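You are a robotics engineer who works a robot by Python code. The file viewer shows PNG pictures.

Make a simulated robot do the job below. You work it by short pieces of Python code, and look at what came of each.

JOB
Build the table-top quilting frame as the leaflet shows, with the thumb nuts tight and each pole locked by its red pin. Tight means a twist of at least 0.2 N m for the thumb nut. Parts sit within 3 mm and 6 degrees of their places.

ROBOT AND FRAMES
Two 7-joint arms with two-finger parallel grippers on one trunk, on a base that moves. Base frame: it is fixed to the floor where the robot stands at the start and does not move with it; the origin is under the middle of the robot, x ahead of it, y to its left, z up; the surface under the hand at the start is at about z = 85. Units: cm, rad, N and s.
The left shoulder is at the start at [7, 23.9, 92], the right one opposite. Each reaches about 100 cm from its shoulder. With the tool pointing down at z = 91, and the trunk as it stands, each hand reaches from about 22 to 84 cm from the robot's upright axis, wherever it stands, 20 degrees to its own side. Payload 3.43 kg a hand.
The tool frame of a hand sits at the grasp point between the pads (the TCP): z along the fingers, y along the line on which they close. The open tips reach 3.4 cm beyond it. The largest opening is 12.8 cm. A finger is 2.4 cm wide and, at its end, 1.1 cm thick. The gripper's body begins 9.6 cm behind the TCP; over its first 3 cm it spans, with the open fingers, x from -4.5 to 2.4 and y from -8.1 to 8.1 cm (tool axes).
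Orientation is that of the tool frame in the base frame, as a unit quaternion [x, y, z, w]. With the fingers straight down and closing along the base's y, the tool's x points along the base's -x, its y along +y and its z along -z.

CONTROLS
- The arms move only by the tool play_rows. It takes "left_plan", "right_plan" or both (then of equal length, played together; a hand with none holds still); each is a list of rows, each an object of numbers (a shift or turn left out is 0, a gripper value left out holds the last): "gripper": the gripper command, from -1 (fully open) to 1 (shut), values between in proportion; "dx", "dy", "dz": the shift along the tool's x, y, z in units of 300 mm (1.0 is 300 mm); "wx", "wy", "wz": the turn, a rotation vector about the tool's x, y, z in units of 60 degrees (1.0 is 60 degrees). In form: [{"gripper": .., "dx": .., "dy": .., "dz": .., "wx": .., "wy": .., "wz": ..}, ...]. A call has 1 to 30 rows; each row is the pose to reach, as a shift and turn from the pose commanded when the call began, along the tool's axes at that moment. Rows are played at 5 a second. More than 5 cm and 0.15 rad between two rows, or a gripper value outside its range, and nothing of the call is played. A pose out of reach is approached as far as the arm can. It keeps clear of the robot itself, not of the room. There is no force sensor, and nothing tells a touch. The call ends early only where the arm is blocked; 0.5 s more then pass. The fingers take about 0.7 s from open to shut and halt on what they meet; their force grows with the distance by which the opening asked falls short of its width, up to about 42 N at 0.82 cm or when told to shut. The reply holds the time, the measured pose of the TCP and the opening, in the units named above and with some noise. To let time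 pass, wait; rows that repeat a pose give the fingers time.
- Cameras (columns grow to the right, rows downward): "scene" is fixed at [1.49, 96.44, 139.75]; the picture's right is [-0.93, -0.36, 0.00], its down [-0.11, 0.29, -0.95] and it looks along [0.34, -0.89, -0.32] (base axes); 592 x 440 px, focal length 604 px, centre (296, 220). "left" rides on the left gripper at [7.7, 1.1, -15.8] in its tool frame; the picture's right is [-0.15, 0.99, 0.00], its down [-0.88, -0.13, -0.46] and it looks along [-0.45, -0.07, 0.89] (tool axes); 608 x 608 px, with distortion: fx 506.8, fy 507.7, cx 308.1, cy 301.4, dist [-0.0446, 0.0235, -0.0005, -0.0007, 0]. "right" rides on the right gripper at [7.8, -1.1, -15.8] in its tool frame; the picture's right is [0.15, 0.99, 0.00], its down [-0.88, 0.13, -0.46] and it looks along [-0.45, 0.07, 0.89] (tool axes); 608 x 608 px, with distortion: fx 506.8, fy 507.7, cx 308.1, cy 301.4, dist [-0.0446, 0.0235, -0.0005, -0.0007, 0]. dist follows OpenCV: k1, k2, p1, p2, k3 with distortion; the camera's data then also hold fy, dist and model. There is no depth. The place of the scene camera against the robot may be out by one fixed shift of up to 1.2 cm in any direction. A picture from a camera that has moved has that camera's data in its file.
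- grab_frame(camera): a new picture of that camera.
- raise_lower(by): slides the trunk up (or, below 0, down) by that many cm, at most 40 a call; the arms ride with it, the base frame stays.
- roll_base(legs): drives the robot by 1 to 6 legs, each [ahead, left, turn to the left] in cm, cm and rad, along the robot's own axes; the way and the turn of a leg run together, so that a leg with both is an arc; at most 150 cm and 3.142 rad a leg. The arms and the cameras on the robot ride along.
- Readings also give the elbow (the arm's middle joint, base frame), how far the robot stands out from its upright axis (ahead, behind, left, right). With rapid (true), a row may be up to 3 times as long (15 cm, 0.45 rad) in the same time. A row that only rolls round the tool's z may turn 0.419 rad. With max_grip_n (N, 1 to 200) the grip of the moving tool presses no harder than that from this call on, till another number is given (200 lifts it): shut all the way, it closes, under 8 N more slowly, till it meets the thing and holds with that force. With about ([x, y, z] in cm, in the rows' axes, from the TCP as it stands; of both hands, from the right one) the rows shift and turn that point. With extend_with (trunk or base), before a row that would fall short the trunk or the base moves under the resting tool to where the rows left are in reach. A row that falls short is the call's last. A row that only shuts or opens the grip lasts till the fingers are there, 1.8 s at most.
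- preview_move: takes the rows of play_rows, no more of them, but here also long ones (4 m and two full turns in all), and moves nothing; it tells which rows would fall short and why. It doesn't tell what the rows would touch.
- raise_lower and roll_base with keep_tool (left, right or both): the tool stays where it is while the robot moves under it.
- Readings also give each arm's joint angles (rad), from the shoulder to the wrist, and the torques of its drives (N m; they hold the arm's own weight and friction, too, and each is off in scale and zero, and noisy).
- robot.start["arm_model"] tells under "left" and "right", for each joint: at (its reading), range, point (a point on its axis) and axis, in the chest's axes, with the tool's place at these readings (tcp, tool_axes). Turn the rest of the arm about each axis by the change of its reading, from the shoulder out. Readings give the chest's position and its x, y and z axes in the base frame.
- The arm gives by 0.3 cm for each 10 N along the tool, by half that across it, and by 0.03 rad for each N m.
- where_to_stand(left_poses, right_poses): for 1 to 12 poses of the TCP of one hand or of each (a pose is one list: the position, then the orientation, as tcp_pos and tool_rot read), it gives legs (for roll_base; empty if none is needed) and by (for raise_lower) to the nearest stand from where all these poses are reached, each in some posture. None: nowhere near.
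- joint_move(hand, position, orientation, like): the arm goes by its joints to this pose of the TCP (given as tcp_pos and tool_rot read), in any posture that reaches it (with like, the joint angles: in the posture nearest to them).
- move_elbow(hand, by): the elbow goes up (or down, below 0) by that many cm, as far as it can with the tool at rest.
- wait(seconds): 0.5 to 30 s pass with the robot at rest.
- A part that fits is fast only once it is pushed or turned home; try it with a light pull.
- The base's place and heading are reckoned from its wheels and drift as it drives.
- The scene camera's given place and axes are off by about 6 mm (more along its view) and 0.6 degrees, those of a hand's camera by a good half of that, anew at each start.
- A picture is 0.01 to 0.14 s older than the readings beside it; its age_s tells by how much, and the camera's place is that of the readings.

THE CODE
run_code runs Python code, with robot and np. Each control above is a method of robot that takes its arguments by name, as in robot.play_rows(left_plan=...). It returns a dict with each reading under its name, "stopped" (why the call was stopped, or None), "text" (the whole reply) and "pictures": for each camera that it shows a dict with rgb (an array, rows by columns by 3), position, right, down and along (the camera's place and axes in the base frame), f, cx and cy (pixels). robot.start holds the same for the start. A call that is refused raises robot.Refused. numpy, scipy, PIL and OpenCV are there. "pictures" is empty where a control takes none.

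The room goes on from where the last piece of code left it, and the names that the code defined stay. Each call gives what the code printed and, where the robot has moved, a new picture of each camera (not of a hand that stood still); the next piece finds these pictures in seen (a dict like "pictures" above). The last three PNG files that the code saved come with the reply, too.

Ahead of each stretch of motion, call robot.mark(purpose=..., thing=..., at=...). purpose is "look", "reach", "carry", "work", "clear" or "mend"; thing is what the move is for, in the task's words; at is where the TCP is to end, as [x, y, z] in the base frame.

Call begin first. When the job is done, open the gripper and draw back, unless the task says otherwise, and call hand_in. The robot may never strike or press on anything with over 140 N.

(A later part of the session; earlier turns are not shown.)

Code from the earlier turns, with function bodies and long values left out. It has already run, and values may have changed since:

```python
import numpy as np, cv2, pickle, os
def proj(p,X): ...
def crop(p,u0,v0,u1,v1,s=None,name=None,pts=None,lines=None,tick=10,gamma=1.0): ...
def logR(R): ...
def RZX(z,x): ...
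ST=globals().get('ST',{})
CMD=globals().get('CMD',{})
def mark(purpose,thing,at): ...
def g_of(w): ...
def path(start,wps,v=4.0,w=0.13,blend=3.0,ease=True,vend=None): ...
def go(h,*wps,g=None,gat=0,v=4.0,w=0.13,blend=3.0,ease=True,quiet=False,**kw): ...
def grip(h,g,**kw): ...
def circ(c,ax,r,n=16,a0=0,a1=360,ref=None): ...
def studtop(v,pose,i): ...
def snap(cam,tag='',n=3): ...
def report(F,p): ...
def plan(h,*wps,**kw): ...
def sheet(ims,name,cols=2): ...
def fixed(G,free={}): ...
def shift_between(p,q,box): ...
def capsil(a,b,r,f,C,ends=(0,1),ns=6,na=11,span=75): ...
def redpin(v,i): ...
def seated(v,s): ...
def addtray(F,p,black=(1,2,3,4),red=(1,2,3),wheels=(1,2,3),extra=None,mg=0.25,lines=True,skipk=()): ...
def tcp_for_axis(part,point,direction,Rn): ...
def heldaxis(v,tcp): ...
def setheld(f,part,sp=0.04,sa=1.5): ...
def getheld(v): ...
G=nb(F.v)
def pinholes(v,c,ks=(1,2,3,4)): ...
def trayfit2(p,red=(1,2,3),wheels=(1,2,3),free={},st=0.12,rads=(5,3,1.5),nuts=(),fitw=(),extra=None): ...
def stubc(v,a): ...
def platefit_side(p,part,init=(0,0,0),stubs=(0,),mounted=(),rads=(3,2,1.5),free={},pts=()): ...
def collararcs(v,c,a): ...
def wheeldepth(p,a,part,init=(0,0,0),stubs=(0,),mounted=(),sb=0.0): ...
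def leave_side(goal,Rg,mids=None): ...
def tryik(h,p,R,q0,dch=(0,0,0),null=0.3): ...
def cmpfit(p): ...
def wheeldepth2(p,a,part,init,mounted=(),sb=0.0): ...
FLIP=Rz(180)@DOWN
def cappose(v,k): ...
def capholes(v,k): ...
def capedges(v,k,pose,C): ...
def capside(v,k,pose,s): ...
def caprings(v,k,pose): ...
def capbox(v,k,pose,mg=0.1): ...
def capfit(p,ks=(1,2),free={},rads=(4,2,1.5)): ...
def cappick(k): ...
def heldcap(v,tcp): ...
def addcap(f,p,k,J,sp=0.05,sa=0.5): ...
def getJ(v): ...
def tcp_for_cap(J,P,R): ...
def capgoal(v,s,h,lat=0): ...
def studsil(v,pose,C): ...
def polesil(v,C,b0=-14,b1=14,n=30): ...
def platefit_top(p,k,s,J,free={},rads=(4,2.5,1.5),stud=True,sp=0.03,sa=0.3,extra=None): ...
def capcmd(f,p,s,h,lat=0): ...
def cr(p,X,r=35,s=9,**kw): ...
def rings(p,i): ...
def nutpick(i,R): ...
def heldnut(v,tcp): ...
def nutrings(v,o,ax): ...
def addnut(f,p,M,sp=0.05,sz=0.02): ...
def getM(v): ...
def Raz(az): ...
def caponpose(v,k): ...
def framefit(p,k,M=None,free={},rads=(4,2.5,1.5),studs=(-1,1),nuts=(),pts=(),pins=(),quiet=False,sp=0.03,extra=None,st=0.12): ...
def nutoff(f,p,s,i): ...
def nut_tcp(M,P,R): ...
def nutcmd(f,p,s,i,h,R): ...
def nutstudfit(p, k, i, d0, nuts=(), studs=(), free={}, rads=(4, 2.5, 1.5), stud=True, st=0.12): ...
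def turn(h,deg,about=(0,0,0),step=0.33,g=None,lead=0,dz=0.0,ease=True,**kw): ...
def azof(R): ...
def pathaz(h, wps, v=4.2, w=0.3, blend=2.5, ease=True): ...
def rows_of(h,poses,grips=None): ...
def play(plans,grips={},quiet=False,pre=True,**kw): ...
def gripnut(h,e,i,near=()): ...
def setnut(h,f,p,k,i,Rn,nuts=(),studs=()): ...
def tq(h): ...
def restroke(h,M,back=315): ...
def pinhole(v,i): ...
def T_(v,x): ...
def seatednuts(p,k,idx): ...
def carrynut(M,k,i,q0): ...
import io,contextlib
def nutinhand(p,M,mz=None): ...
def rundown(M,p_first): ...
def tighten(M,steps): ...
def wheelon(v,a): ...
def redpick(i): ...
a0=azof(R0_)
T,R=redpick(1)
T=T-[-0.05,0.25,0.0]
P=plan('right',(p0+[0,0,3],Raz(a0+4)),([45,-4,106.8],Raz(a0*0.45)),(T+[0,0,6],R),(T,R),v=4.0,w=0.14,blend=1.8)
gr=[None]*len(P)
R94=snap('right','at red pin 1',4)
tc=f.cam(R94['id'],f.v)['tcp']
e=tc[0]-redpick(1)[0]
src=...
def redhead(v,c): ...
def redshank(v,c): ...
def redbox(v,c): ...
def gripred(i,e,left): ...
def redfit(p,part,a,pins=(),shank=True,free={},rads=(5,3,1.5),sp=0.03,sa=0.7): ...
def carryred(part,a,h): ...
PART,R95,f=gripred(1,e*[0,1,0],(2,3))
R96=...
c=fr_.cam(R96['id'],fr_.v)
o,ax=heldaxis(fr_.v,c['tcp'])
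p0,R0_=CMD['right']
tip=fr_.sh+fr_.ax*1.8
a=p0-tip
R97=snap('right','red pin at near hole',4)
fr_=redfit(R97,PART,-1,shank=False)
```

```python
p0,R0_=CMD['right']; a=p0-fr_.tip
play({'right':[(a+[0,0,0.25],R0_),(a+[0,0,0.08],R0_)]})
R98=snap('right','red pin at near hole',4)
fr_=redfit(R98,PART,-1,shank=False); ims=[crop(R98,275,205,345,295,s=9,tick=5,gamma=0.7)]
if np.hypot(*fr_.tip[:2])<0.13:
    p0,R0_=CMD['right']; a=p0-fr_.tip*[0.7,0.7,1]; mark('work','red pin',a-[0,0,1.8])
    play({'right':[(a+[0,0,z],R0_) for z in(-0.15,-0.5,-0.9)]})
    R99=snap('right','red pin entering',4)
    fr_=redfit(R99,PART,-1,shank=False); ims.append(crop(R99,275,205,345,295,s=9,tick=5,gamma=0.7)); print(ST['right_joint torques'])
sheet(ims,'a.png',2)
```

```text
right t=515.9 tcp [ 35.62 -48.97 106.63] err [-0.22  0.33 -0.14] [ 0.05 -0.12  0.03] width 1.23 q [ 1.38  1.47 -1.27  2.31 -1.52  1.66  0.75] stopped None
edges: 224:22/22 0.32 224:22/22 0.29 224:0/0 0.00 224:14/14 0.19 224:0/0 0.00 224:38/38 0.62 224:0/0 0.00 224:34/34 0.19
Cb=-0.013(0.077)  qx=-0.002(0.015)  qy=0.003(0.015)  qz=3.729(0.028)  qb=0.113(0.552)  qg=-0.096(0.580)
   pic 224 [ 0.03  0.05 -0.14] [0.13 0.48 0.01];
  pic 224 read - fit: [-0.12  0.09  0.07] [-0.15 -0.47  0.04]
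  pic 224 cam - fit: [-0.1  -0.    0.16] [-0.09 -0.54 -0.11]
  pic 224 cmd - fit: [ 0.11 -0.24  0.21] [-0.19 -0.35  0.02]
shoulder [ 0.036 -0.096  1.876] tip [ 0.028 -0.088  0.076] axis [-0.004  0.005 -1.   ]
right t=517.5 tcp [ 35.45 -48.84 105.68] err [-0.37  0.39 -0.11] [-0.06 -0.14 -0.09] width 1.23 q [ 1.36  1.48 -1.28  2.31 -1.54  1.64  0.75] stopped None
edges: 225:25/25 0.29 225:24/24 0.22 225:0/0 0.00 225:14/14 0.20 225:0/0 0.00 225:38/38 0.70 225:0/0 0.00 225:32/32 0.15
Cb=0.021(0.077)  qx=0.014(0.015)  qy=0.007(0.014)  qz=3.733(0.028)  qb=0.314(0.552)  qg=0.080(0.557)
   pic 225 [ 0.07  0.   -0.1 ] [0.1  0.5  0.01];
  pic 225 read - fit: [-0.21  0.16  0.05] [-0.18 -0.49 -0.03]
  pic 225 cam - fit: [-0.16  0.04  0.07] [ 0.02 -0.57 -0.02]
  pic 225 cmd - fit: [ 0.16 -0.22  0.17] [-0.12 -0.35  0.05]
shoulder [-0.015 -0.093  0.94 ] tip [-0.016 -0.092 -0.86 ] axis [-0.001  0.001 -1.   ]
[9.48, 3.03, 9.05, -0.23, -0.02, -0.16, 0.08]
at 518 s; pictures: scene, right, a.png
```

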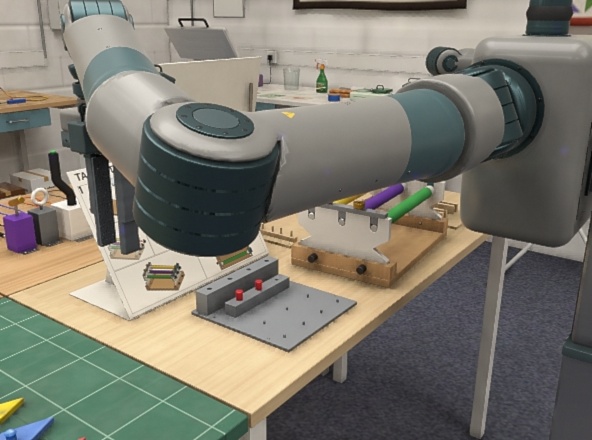

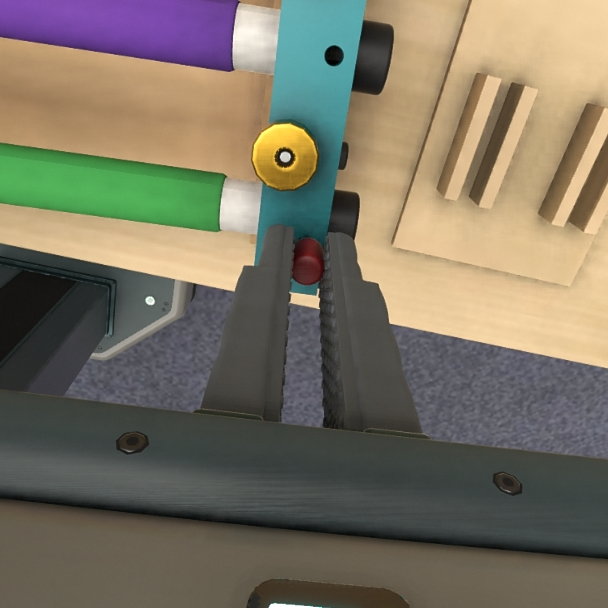

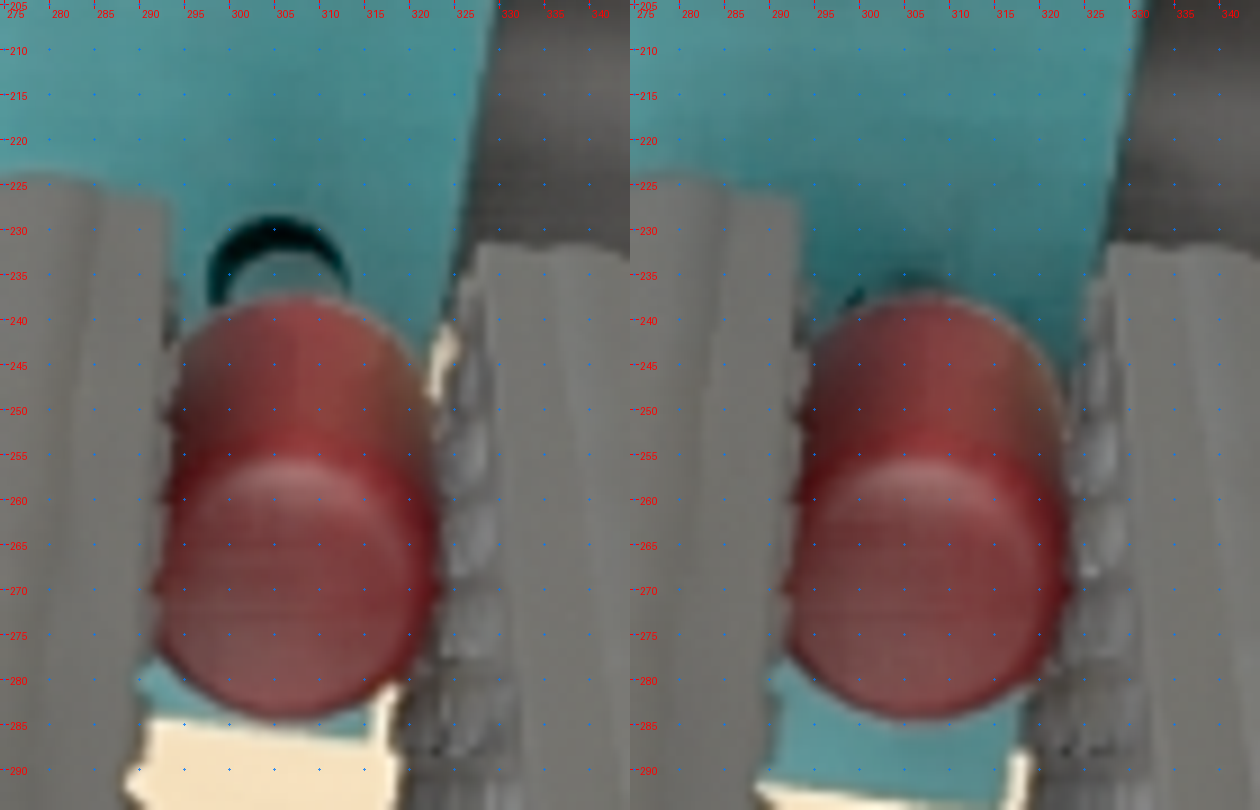

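```python
p0,R0_=CMD['right']; a=p0+[0.02,0.05,0]
play({'right':[(a+[0,0,z],R0_) for z in(-0.4,-0.8,-1.1,-1.35)]})
R100=snap('right','red pin home',4); print(ST['right_joint torques'])
fr_=redfit(R100,PART,-1,shank=False,sp=0.06)
fr_.draw(R100,box=(230,100,400,320),sc=4).save('a.png')
```

```text
right t=518.6 tcp [ 35.59 -48.76 104.55] err [-0.26  0.42  0.11] [-0.18 -0.16 -0.09] width 1.23 q [ 1.33  1.47 -1.29  2.31 -1.57  1.62  0.75] stopped None
[7.31, 3.17, 6.92, -0.36, 0.18, -0.35, -0.03]
edges: 226:25/25 0.12 226:20/20 0.38 226:0/0 0.00 226:14/14 0.22 226:0/0 0.00 226:38/38 0.54 226:0/0 0.00 226:31/31 0.29
Cb=0.001(0.077)  qx=0.009(0.023)  qy=-0.013(0.014)  qz=3.729(0.053)  qb=0.128(0.561)  qg=-0.274(0.552)
   pic 226 [-0.03  0.03 -0.02] [0.15 0.49 0.07];
  pic 226 read - fit: [-0.07  0.15  0.02] [-0.2  -0.46 -0.06]
  pic 226 cam - fit: [-0.02  0.04  0.15] [-0.12 -0.6  -0.12]
  pic 226 cmd - fit: [ 0.18 -0.27 -0.08] [-0.03 -0.3   0.03]
shoulder [-0.027  0.04  -0.16 ] tip [-0.033  0.049 -1.96 ] axis [-0.004  0.005 -1.   ]
at 519 s; pictures: scene, right, a.png
```

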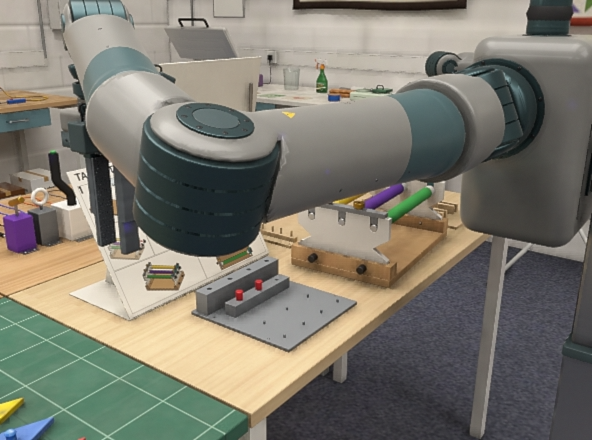

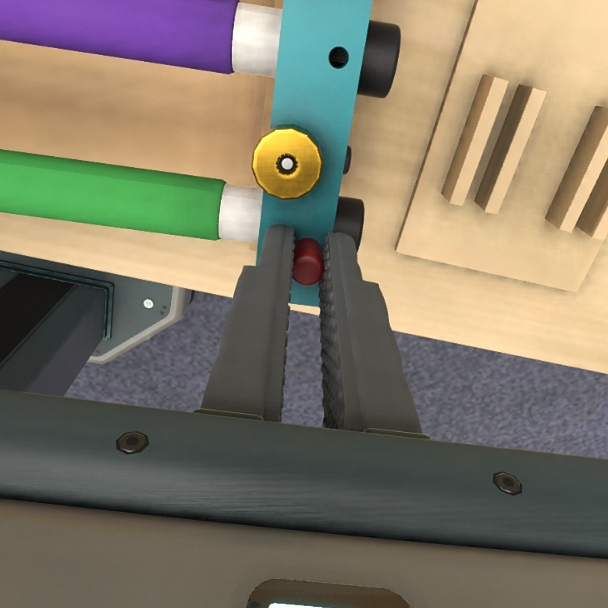

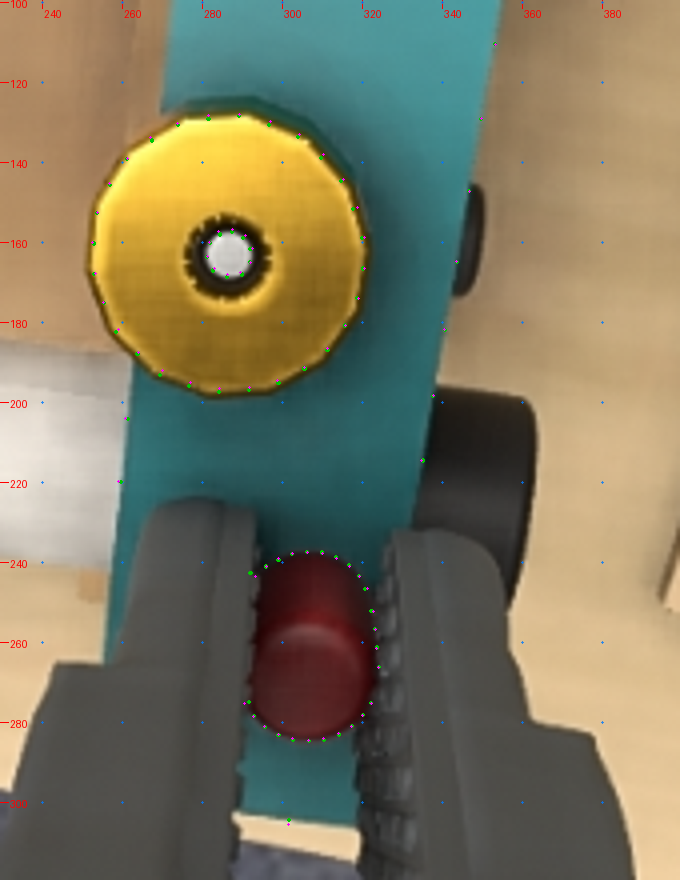

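```python
p0,R0_=CMD['right']; zhome=p0[2]
play({'right':[(p0+[0,0,z],R0_) for z in(0.25,0.48)]})
R101=snap('right','red pin pulled',4); print(ST['right_joint torques'])
fr2=redfit(R101,PART,-1,shank=False,sp=0.06)
print(shift_between(R100,R101,(250,20,420,200)))
```

```text
right t=519.2 tcp [ 35.6  -48.71 104.56] err [-0.24  0.47 -0.36] [-0.08 -0.03 -0.09] width 1.23 q [ 1.33  1.47 -1.29  2.31 -1.56  1.62  0.76] stopped None
[10.51, 3.96, 8.89, 0.5, 0.28, -0.32, 0.08]
edges: 227:25/25 0.17 227:20/20 0.39 227:0/0 0.00 227:14/14 0.17 227:0/0 0.00 227:38/38 0.60 227:0/0 0.00 227:32/32 0.29
Cb=0.090(0.077)  qx=0.004(0.023)  qy=-0.007(0.014)  qz=3.733(0.053)  qb=0.091(0.562)  qg=-0.186(0.555)
   pic 227 [ 0.07 -0.1  -0.04] [0.15 0.5  0.05];
  pic 227 read - fit: [-0.07  0.11  0.04] [-0.18 -0.45 -0.05]
  pic 227 cam - fit: [-0.06  0.06  0.07] [-0.1  -0.58 -0.03]
  pic 227 cmd - fit: [ 0.17 -0.36  0.4 ] [-0.1  -0.42  0.04]
shoulder [-0.021  0.037 -0.166] tip [-0.032  0.046 -1.966] axis [-0.006  0.005 -1.   ]
(array([0.104, 0.416], dtype=float32), 0.9930369739217314)
at 519 s; pictures: scene
```

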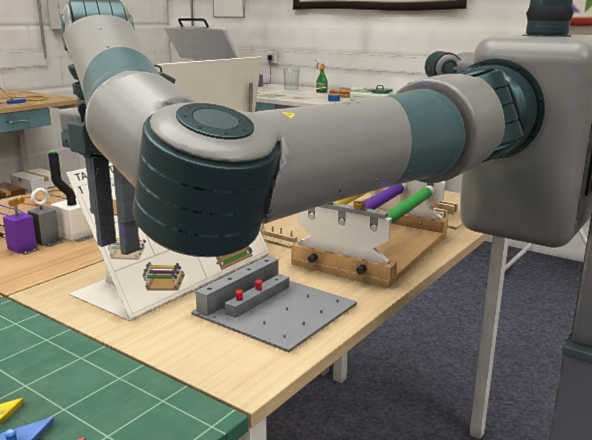

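```python
def fetchred(i,left):
    p0,R0_=CMD['right']; mark('clear','red pin',p0+[0,0,4]); a=p0+[0,0,-0.22]
    play({'right':[(a,R0_)]*3},{'right':[g_of(2.8),None,None]},quiet=True)
    pr=snap('right','red pin released',3)
    T,R=redpick(i); T=T+[0.07,-0.38,0.02]; mark('reach','red pin',T)
    P=plan('right',(a+[0,0,4],R0_),([max(41,a[0]),-38,109.3],R0_),([45.3,-5,108.5],R),(T+[0,0,6],R),(T,R),v=4.2,blend=2.2)
    play({'right':P})
    p=snap('right','at red pin %d'%i,4)
    f=trayfit2(p,red=left,wheels=(),rads=(7,3,1.5)); tc=f.cam(p['id'],f.v)['tcp']; e=tc[0]-redpick(i)[0]; print('off',e,np.degrees(logR(tc[1]@FLIP.T)))
    return e,pr,p
e,Rrel1,R102=fetchred(2,(2,3))
crop(Rrel1,240,190,380,320,s=7,gamma=0.7).save('a.png')
```

```text
right t=525.2 tcp [45.82  9.75 91.78] err [-0.17  0.35 -0.13] [0.11 0.01 0.1 ] width 2.84 q [ 1.34 -0.04 -1.62  1.6  -1.81  1.54  1.64] stopped None
edges: 229:143/146 0.26 229:34/34 0.41 229:34/34 0.24 229:48/48 0.32

   pic 229 [-0.04  0.   -0.03] [ 0.09 -0.01  0.06];
  pic 229 read - fit: [-0.01  0.15 -0.01] [-0.1   0.1  -0.03]
  pic 229 cam - fit: [-0.03  0.02 -0.04] [-0.02 -0.15 -0.06]
  pic 229 cmd - fit: [ 0.16 -0.2   0.12] [-0.21  0.09 -0.13]
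off [-0.087 -0.181 -0.104] [ 0.211 -0.09   0.127]
at 525 s; pictures: scene, right, a.png
```

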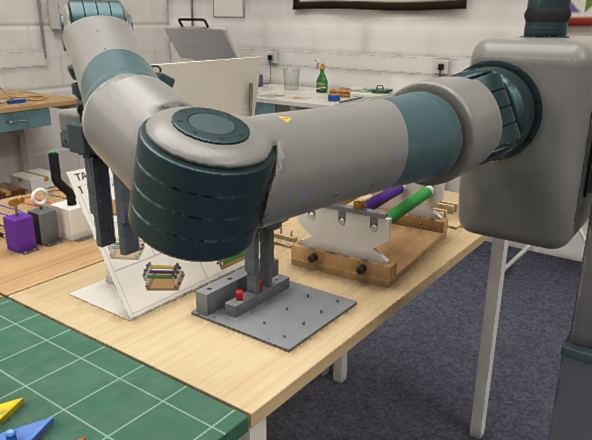

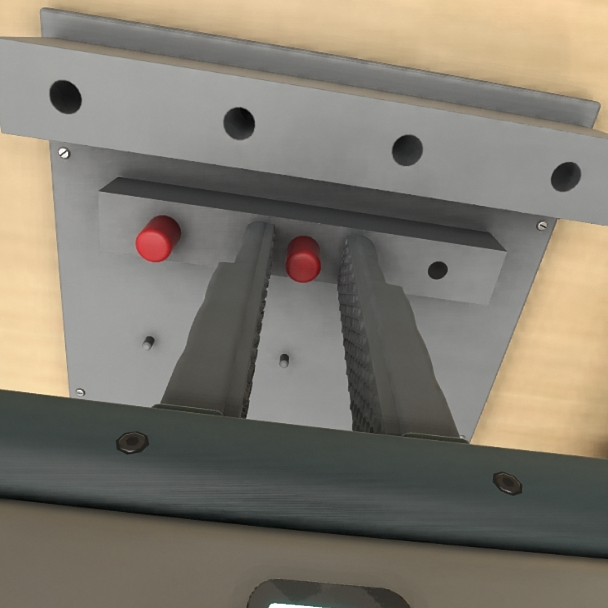

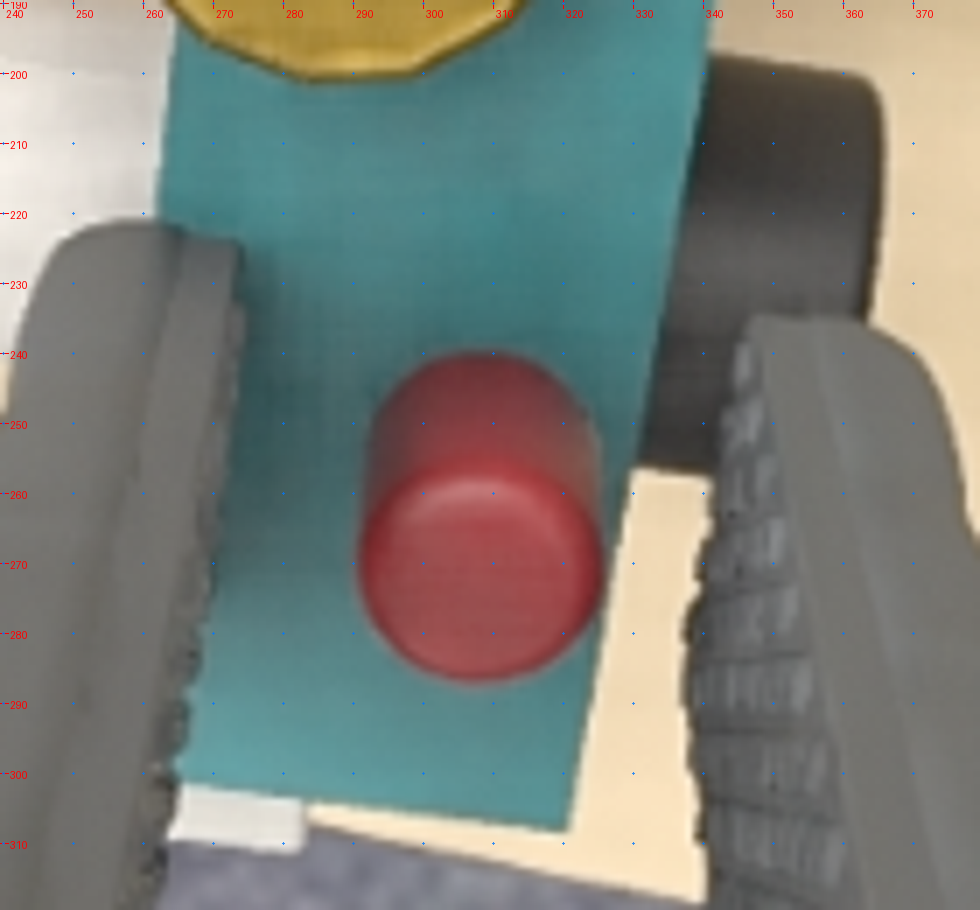

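```python
src=open('lib22.py').read().replace("T=T+[0.2,-0.1,0]","T=T+[0.12,-0.3,0.05]").replace("(T+[0,0,1.2],R)","(T+[0,0,1.8],R)"); open('lib22.py','w').write(src); exec(src)
PART,R103,f=gripred(2,e*[0.7,1,0.8],(3,)); print(PART)
if 1.1<ST['right_width']<1.5:
    carryred(PART,0,2.5)
    R104=snap('right','red pin over middle hole',4)
    fr_=redfit(R104,PART,0,pins=(-1,),shank=False)
    sheet([fr_.draw(R104,box=(150,0,450,420),sc=2),crop(R104,275,195,345,295,s=9,tick=5,gamma=0.7)],'a.png',2)
```

```text
right t=525.9 tcp [45.69 10.   91.92] err [-0.36  0.43 -0.08] [-0.01  0.11  0.1 ] width 1.25 q [ 1.34 -0.04 -1.61  1.59 -1.81  1.54  1.64] stopped None
edges: 230:150/150 0.24 230:34/34 0.29 230:48/48 0.25 230:25/25 0.15
qx=0.092(0.014)  qy=0.005(0.013)  qz=3.845(0.013)  qb=0.089(0.648)  qg=0.121(0.554)
   pic 230 [ 0.06 -0.06  0.  ] [ 0.12 -0.    0.06];
(array([0.092, 0.005, 3.845]), array([0.002, 0.002, 1.   ]))
lowest tip over the frame 103.40510971374817
right t=531.0 tcp [ 43.   -48.47 107.19] err [-0.18  0.15 -0.16] [ 0.13 -0.17  0.03] width 1.25 q [ 1.39  1.31 -1.26  2.1  -1.54  1.71  0.71] stopped None
edges: 231:24/25 0.23 231:30/30 0.09 231:3/3 0.18 231:14/14 0.18 231:0/0 0.00 231:38/38 1.05 231:61/61 0.41
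Cb=0.001(0.077)  qx=0.090(0.015)  qy=-0.003(0.015)  qz=3.844(0.028)  qb=0.180(0.544)  qg=0.037(0.574)
   pic 231 [ 0.11  0.04 -0.14] [ 0.08  0.32 -0.15];
  pic 231 read - fit: [-0.17  0.01  0.05] [-0.07 -0.3   0.23]
  pic 231 cam - fit: [-0.2   0.04  0.19] [-0.04 -0.42 -0.01]
  pic 231 cmd - fit: [ 0.01 -0.14  0.22] [-0.2  -0.13  0.21]
shoulder [ 0.094 -0.119  2.335] tip [ 0.092 -0.11   0.535] axis [-0.001  0.005 -1.   ]
at 531 s; pictures: scene, right, a.png
```

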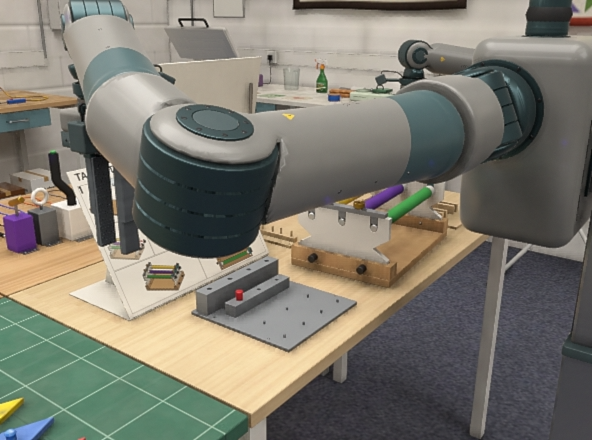

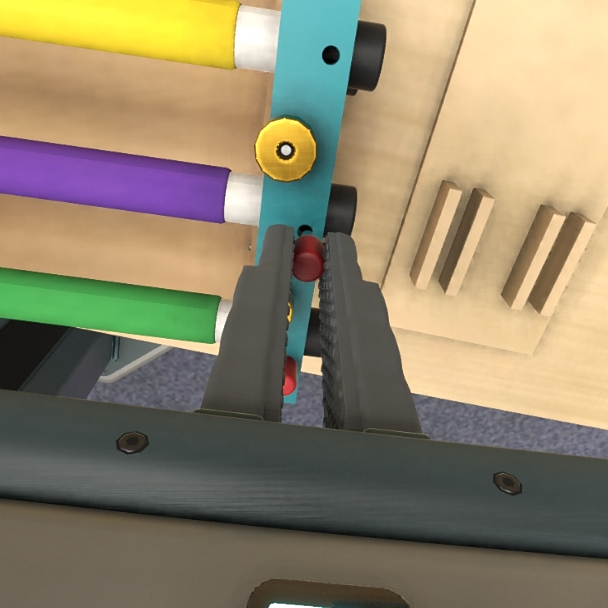

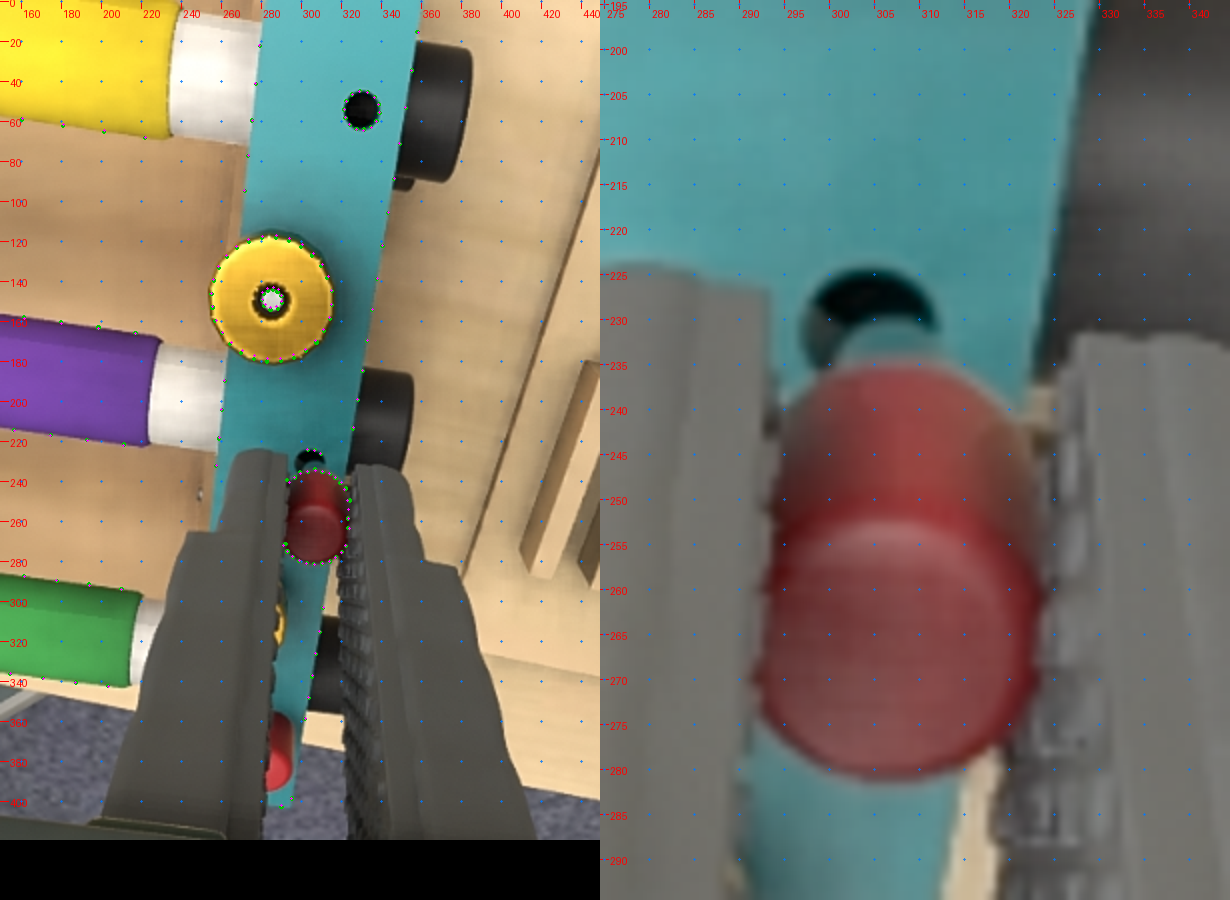

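```python
def insertred(fr_,part,a_,pins):
    p0,R0_=CMD['right']; a=p0-fr_.tip*[0.7,1.2,1]
    play({'right':[(a+[0,0,0.3],R0_),(a+[0,0,0.05],R0_)]})
    p=snap('right','red pin at hole',4); f=redfit(p,part,a_,pins=pins,shank=False); ps=[p]
    if np.hypot(*f.tip[:2])>0.16: print('off, stop'); return f,ps
    p0,R0_=CMD['right']; a=p0-f.tip*[0.7,0.9,1]; mark('work','red pin',a-[0,0,1.95])
    play({'right':[(a+[0,0,z],R0_) for z in(-0.2,-0.55,-0.9)]})
    p=snap('right','red pin entering',4); f=redfit(p,part,a_,pins=pins,shank=False); ps.append(p)
    if f.tip[2]>-0.7: print('not entering'); return f,ps
    p0,R0_=CMD['right']; d=f.sh[2]+0.42
    play({'right':[(p0+[0,0,-d*t],R0_) for t in(0.3,0.6,0.83,1)]})
    p=snap('right','red pin home',4); print(ST['right_joint torques']); f=redfit(p,part,a_,pins=pins,shank=False,sp=0.06); ps.append(p)
    if f.sh[2]>-0.03: print('not home'); return f,ps
    p0,R0_=CMD['right']; play({'right':[(p0+[0,0,z],R0_) for z in(0.25,0.48)]})
    p=snap('right','red pin pulled',4); print(ST['right_joint torques']); f=redfit(p,part,a_,pins=pins,shank=False,sp=0.06); ps.append(p)
    return f,ps
fr_,ps=insertred(fr_,PART,0,(-1,))
sheet([crop(p,275,205,345,295,s=6,tick=5,gamma=0.7) for p in ps],'a.png',4)
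```

```text
right t=531.8 tcp [ 42.83 -48.23 106.77] err [-0.29  0.26 -0.1 ] [ 0.13 -0.17  0.03] width 1.25 q [ 1.38  1.31 -1.26  2.11 -1.54  1.7   0.72] stopped None
edges: 232:23/24 0.22 232:26/26 0.16 232:0/0 0.00 232:14/14 0.30 232:5/5 0.52 232:38/38 0.84 232:61/61 0.47
Cb=-0.008(0.077)  qx=0.092(0.015)  qy=0.000(0.014)  qz=3.846(0.028)  qb=0.194(0.549)  qg=0.100(0.567)
   pic 232 [ 0.11  0.05 -0.15] [ 0.13  0.39 -0.1 ];
  pic 232 read - fit: [-0.24  0.07  0.11] [-0.11 -0.38  0.21]
  pic 232 cam - fit: [-0.11 -0.02  0.14] [-0.09 -0.47 -0.08]
  pic 232 cmd - fit: [ 0.05 -0.2   0.21] [-0.25 -0.21  0.18]
shoulder [-0.011  0.076  1.856] tip [-0.014  0.084  0.056] axis [-0.002  0.005 -1.   ]
right t=532.8 tcp [ 43.01 -48.28 105.74] err [-0.12  0.29 -0.17] [ 0.13 -0.17 -0.09] width 1.25 q [ 1.36  1.31 -1.27  2.12 -1.56  1.68  0.71] stopped None
edges: 233:24/25 0.39 233:25/25 0.18 233:0/0 0.00 233:14/14 0.28 233:5/5 0.37 233:38/38 0.84 233:57/57 0.50
Cb=-0.004(0.077)  qx=0.103(0.015)  qy=0.004(0.014)  qz=3.847(0.028)  qb=0.468(0.551)  qg=0.183(0.568)
   pic 233 [ 0.06  0.04 -0.12] [ 0.1   0.43 -0.11];
  pic 233 read - fit: [-0.05  0.04  0.06] [-0.12 -0.44  0.12]
  pic 233 cam - fit: [-0.24  0.12  0.08] [ 0.01 -0.48  0.04]
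  pic 233 cmd - fit: [ 0.07 -0.25  0.23] [-0.25 -0.27  0.21]
shoulder [-0.009  0.046  0.878] tip [-0.006  0.053 -0.922] axis [ 0.002  0.004 -1.   ]
right t=533.8 tcp [ 42.99 -48.13 104.53] err [-0.14  0.44 -0.08] [-0.06 -0.44 -0.2 ] width 1.25 q [ 1.34  1.31 -1.27  2.12 -1.58  1.66  0.71] stopped None
[10.53, 2.43, 7.52, 0.7, 0.54, -0.15, 0.08]
edges: 234:25/25 0.17 234:25/25 0.22 234:0/0 0.00 234:14/14 0.30 234:5/5 0.78 234:38/38 0.80 234:55/55 0.53
Cb=0.020(0.077)  qx=0.095(0.023)  qy=-0.005(0.013)  qz=3.843(0.053)  qb=0.294(0.562)  qg=-0.006(0.557)
   pic 234 [0.01 0.   0.04] [ 0.16  0.52 -0.06];
  pic 234 read - fit: [-0.05  0.16 -0.12] [-0.26 -0.59  0.02]
  pic 234 cam - fit: [-0.09  0.13  0.06] [-0.01 -0.59  0.02]
  pic 234 cmd - fit: [ 0.09 -0.28 -0.03] [-0.2  -0.15  0.23]
shoulder [-0.033  0.057 -0.155] tip [-0.032  0.068 -1.955] axis [ 0.001  0.006 -1.   ]
right t=534.7 tcp [ 42.91 -48.04 104.93] err [-0.22  0.52 -0.16] [ 0.04 -0.3  -0.2 ] width 1.25 q [ 1.35  1.31 -1.27  2.12 -1.58  1.66  0.72] stopped None
[14.63, 3.13, 10.57, 0.8, 0.4, 0.0, 0.13]
edges: 235:24/25 0.11 235:24/24 0.19 235:0/0 0.00 235:14/14 0.30 235:5/5 0.87 235:38/38 0.86 235:56/56 0.51
Cb=0.037(0.077)  qx=0.095(0.023)  qy=-0.004(0.014)  qz=3.844(0.053)  qb=0.283(0.558)  qg=0.057(0.556)
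   pic 235 [ 0.08 -0.02 -0.18] [ 0.13  0.45 -0.05];
  pic 235 read - fit: [-0.11  0.23  0.14] [-0.15 -0.49  0.01]
  pic 235 cam - fit: [-0.31  0.12  0.08] [-0.08 -0.51  0.03]
  pic 235 cmd - fit: [ 0.11 -0.29  0.3 ] [-0.19 -0.19  0.21]
shoulder [-0.057  0.054 -0.007] tip [-0.057  0.062 -1.807] axis [ 0.     0.005 -1.   ]
at 535 s; pictures: scene, right, a.png
```

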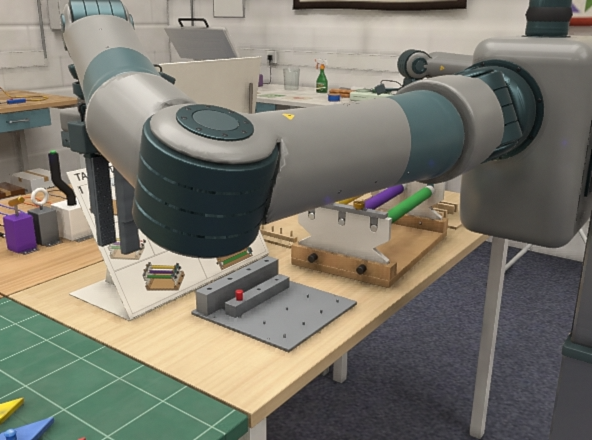

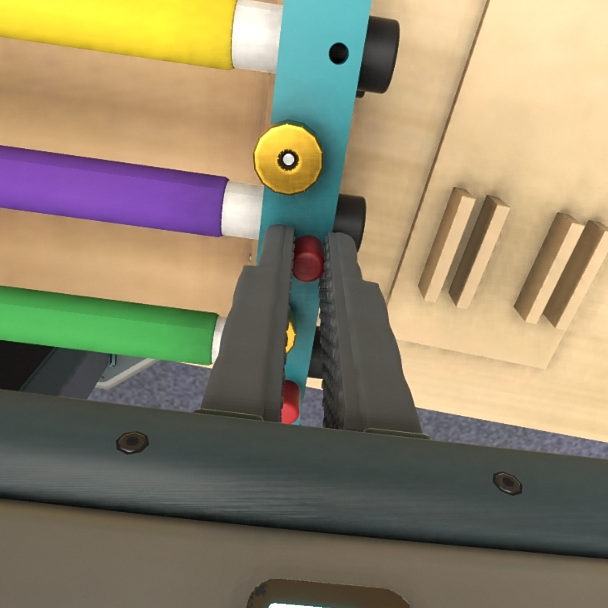

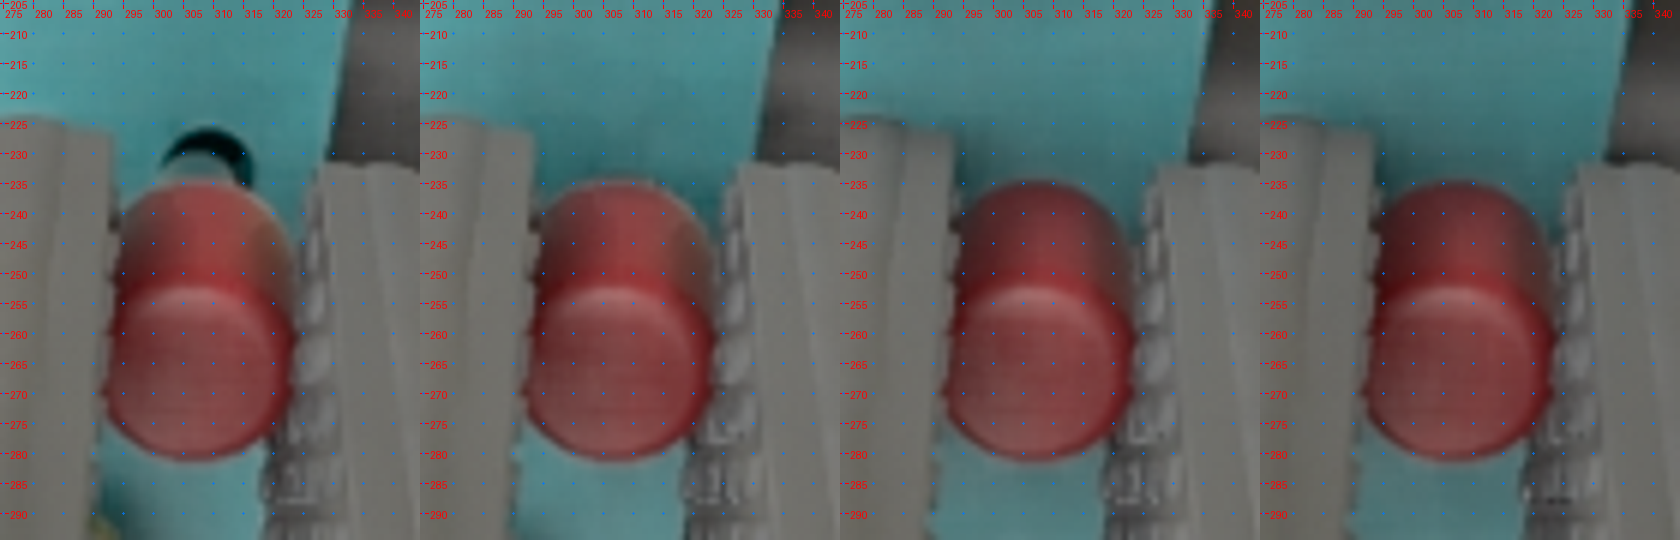

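```python
def redfit2(p,part,a,pins):
    global seatednuts
    keep=seatednuts; seatednuts=lambda p,k,idx:(lambda f:[f.edges(p,lambda v,c,i=i:circ(studtop(v,seated(v,-1),i),[0,0,1],v['st'],10),sig=0.8,along=0.5) for i in idx])
    try:
        with contextlib.redirect_stdout(io.StringIO()): f=redfit(p,part,a,pins=pins,shank=False)
    finally: seatednuts=keep
    T=f.cam(p['id'],f.v)['tcp'][0]; print(p['id'],p['tag'],'shoulder',f.sh,'cmd-fit',p['cmd'][0]-T); return f
P1=(np.array([0.003,-0.004,3.731]),np.array([0,0,1.]))
for p in(R98,R99,R100,R101): redfit2(p,P1,-1,())
for p in ps: redfit2(p,PART,0,(-1,))
p0,R0_=CMD['right']; a=p0+[0.03,-0.05,0]; mark('work','red pin',a-[0,0,0.3])
play({'right':[(a+[0,0,z],R0_) for z in(-0.3,-0.6,-0.85)]})
R105=snap('right','red pin pressed',4); print(ST['right_joint torques']); f=redfit2(R105,PART,0,(-1,))
```

```text
224 red pin at near hole shoulder [ 0.019 -0.085  1.97 ] cmd-fit [ 0.142 -0.249  0.116]
225 red pin entering shoulder [-0.027 -0.087  1.015] cmd-fit [ 0.191 -0.23   0.09 ]
226 red pin home shoulder [-0.035  0.05  -0.071] cmd-fit [ 0.208 -0.282 -0.172]
227 red pin pulled shoulder [-0.026  0.049 -0.055] cmd-fit [ 0.198 -0.372  0.291]
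232 red pin at hole shoulder [-0.037  0.078  1.923] cmd-fit [ 0.099 -0.195  0.142]
233 red pin entering shoulder [-0.031  0.051  0.983] cmd-fit [ 0.118 -0.25   0.125]
234 red pin home shoulder [-0.048  0.062 -0.061] cmd-fit [ 0.133 -0.282 -0.127]
235 red pin pulled shoulder [-0.071  0.059  0.081] cmd-fit [ 0.15  -0.298  0.211]
right t=535.6 tcp [ 42.91 -48.07 104.74] err [-0.24  0.54  0.5 ] [-0.07 -0.32 -0.2 ] width 1.25 q [ 1.34  1.31 -1.27  2.11 -1.58  1.66  0.71] stopped None
[7.99, 2.21, 5.73, -0.6, -0.03, -0.95, -0.06]
236 red pin pressed shoulder [-0.07   0.069 -0.047] cmd-fit [ 0.189 -0.412 -0.511]
at 536 s; pictures: scene
```

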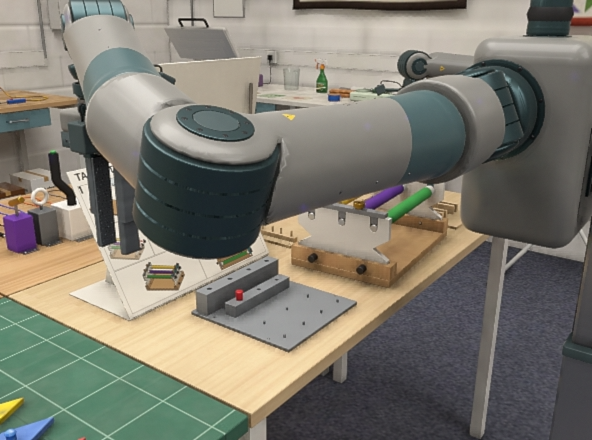

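```python
p0,R0_=CMD['right']
play({'right':[(p0+[0,0,z],R0_) for z in(0.3,0.6,0.85)]})
R106=snap('right','red pin pulled again',4); print(ST['right_joint torques']); f=redfit2(R106,PART,0,(-1,))
for p in(ps[1],ps[2],ps[3],R105,R106,R99,R100,R101): print(p['tag'],p['st']['right_joint torques'])
```

```text
right t=536.7 tcp [ 42.92 -48.21 104.86] err [-0.24  0.41 -0.23] [ 0.15 -0.29 -0.09] width 1.25 q [ 1.34  1.31 -1.26  2.12 -1.58  1.67  0.71] stopped None
[14.18, 3.72, 10.23, -0.24, 0.15, 0.06, 0.1]
237 red pin pulled again shoulder [0.016 0.059 0.164] cmd-fit [ 0.09  -0.314  0.128]
red pin entering [13.62, 3.15, 9.84, 0.09, 0.02, -0.11, -0.05]
red pin home [10.53, 2.43, 7.52, 0.7, 0.54, -0.15, 0.08]
red pin pulled [14.63, 3.13, 10.57, 0.8, 0.4, 0.0, 0.13]
red pin pressed [7.99, 2.21, 5.73, -0.6, -0.03, -0.95, -0.06]
red pin pulled again [14.18, 3.72, 10.23, -0.24, 0.15, 0.06, 0.1]
red pin entering [9.48, 3.03, 9.05, -0.23, -0.02, -0.16, 0.08]
red pin home [7.31, 3.17, 6.92, -0.36, 0.18, -0.35, -0.03]
red pin pulled [10.51, 3.96, 8.89, 0.5, 0.28, -0.32, 0.08]
at 537 s; pictures: scene
```

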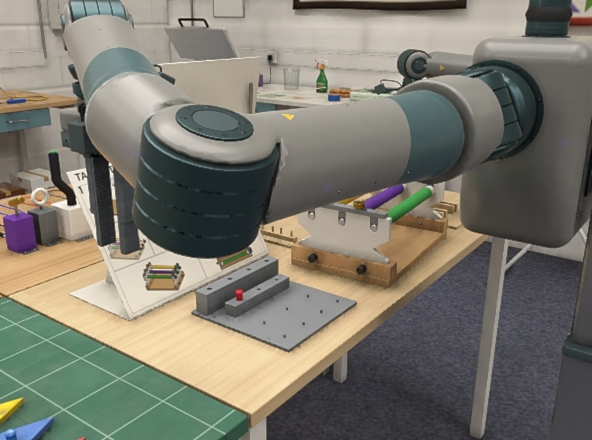

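```python
def fetchred(i,left,release=True):
    p0,R0_=CMD['right']; mark('clear','red pin',p0+[0,0,4]); a=p0
    grip('right',g_of(2.8),quiet=True)
    pr=snap('right','red pin released',4)
    T,R=redpick(i); T=T+[0.1,-0.28,0.06]; mark('reach','red pin',T)
    P=plan('right',(a+[0,0,4.2],R0_),([max(41,a[0]),-38,109.3],R0_),([45.3,-5,108.5],R),(T+[0,0,6],R),(T,R),v=4.2,blend=2.2)
    play({'right':P})
    p=snap('right','at red pin %d'%i,4)
    f=trayfit2(p,red=left,wheels=(),rads=(7,3,1.5)); tc=f.cam(p['id'],f.v)['tcp']; e=tc[0]-redpick(i)[0]; print('off',e,np.degrees(logR(tc[1]@FLIP.T)))
    return e,pr,p
p0,R0_=CMD['right']; play({'right':[(p0+[0,0,z],R0_) for z in(-0.22,-0.42)]})
R107=snap('right','red pin reseated',3); f=redfit2(R107,PART,0,(-1,))
e,Rrel2,R108=fetchred(3,(3,))
crop(Rrel2,230,190,390,420,s=5,gamma=0.7).save('a.png')
```

```text
right t=537.3 tcp [ 42.89 -48.18 104.73] err [-0.27  0.43  0.06] [ 0.15 -0.29 -0.09] width 1.25 q [ 1.34  1.31 -1.27  2.12 -1.58  1.66  0.71] stopped None
238 red pin reseated shoulder [-0.041  0.065 -0.054] cmd-fit [ 0.151 -0.317 -0.074]
right t=543.3 tcp [45.79 15.5  91.85] err [-0.25  0.22 -0.1 ] [ 0.26 -0.2   0.1 ] width 2.84 q [ 1.33 -0.17 -1.61  1.43 -1.81  1.53  1.61] stopped None
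edges: 240:108/108 0.20 240:34/34 0.38 240:36/36 0.27

   pic 240 [ 0.   -0.07 -0.03] [0.14 0.03 0.07];
  pic 240 read - fit: [-0.12  0.15 -0.02] [-0.13 -0.05 -0.03]
  pic 240 cam - fit: [0.02 0.15 0.03] [-0.07 -0.1  -0.09]
  pic 240 cmd - fit: [ 0.12 -0.07  0.08] [-0.38  0.15 -0.12]
off [-0.023 -0.21  -0.023] [ 0.384 -0.152  0.124]
at 543 s; pictures: scene, right, a.png
```

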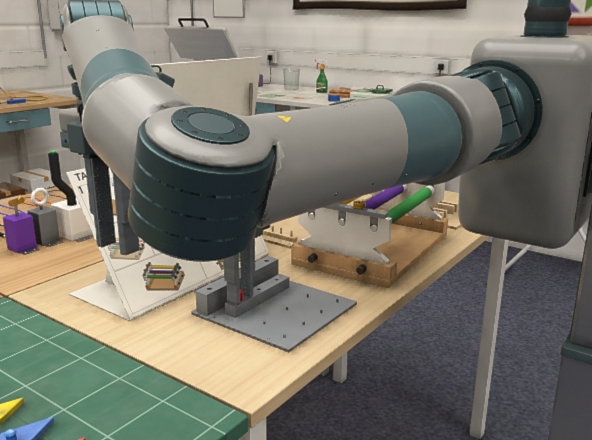

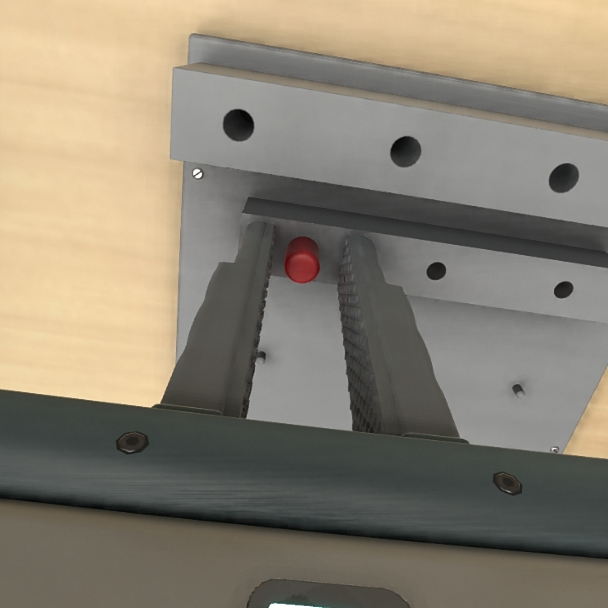

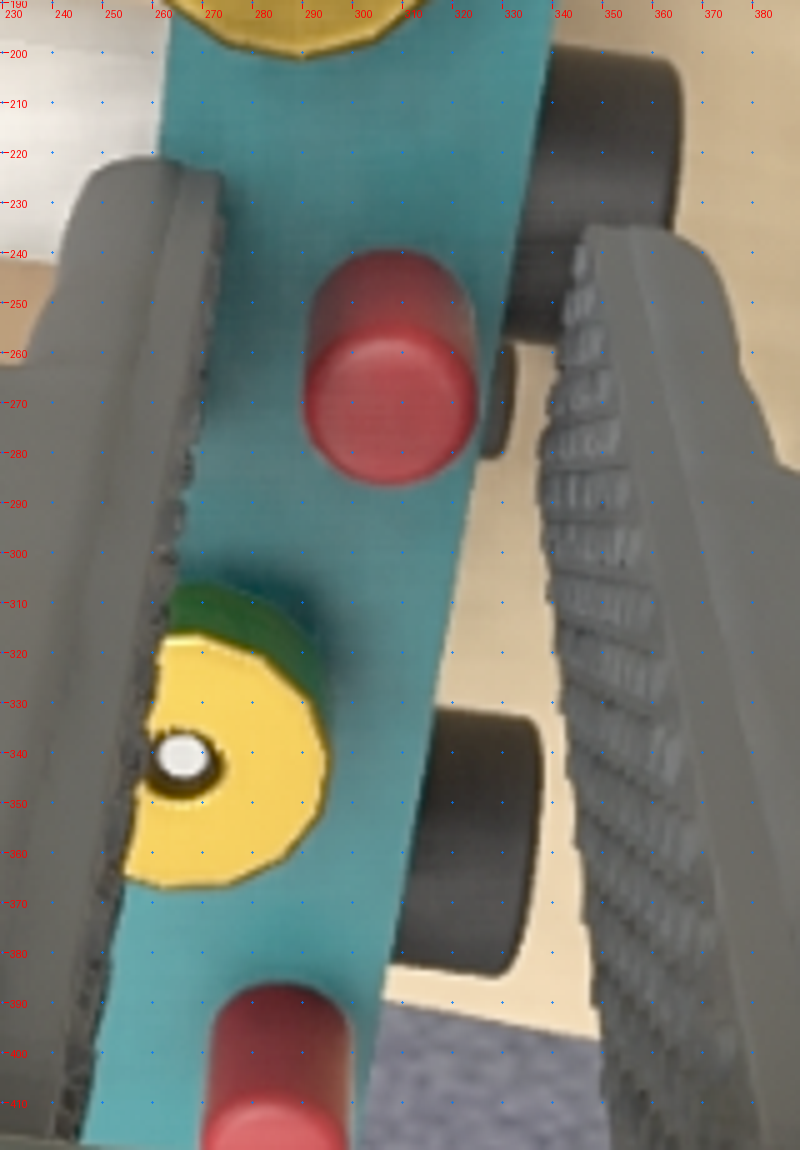

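```python
PART,R109,f=gripred(3,e*[0.7,0.9,0.8],()); print(PART)
if 1.1<ST['right_width']<1.5:
    carryred(PART,1,2.5)
    R110=snap('right','red pin over far hole',4)
    fr_=redfit(R110,PART,1,pins=(-1,0),shank=False)
    sheet([fr_.draw(R110,box=(150,100,450,420),sc=2),crop(R110,275,195,345,295,s=9,tick=5,gamma=0.7)],'a.png',2)
```

```text
right t=543.9 tcp [45.78 15.83 91.85] err [-0.28  0.36 -0.12] [ 0.26 -0.2   0.1 ] width 1.24 q [ 1.33 -0.18 -1.61  1.42 -1.81  1.53  1.6 ] stopped None
edges: 241:113/113 0.19 241:36/36 0.22 241:24/24 0.21
qx=-0.067(0.015)  qy=-0.001(0.014)  qz=3.798(0.017)  qb=0.224(0.666)  qg=0.350(0.565)
   pic 241 [ 0.09 -0.09 -0.01] [ 0.02  0.06 -0.01];
(array([-0.067, -0.001,  3.798]), array([0.004, 0.006, 1.   ]))
lowest tip over the frame 103.45744851209496
right t=549.1 tcp [ 50.71 -47.9  107.07] err [-0.12  0.13 -0.23] [ 0.21 -0.04 -0.54] width 1.24 q [ 1.4   1.15 -1.25  1.87 -1.58  1.74  0.63] stopped None
edges: 242:25/25 0.19 242:25/25 0.12 242:3/3 0.05 242:0/0 0.00 242:0/0 0.00 242:63/63 0.20
Cb=0.043(0.077)  qx=-0.077(0.015)  qy=-0.005(0.014)  qz=3.798(0.028)  qb=0.065(0.544)  qg=-0.022(0.565)
   pic 242 [ 0.01 -0.03 -0.03] [ 0.07  0.12 -0.  ];
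  pic 242 read - fit: [-0.03  0.08 -0.1 ] [-0.03 -0.09 -0.15]
  pic 242 cam - fit: [-0.1   0.09  0.08] [-0.04 -0.19  0.07]
  pic 242 cmd - fit: [ 0.09 -0.05  0.14] [-0.24 -0.05  0.39]
shoulder [ 0.019 -0.248  2.414] tip [ 0.012 -0.23   0.614] axis [-0.004  0.01  -1.   ]
at 549 s; pictures: scene, right, a.png
```

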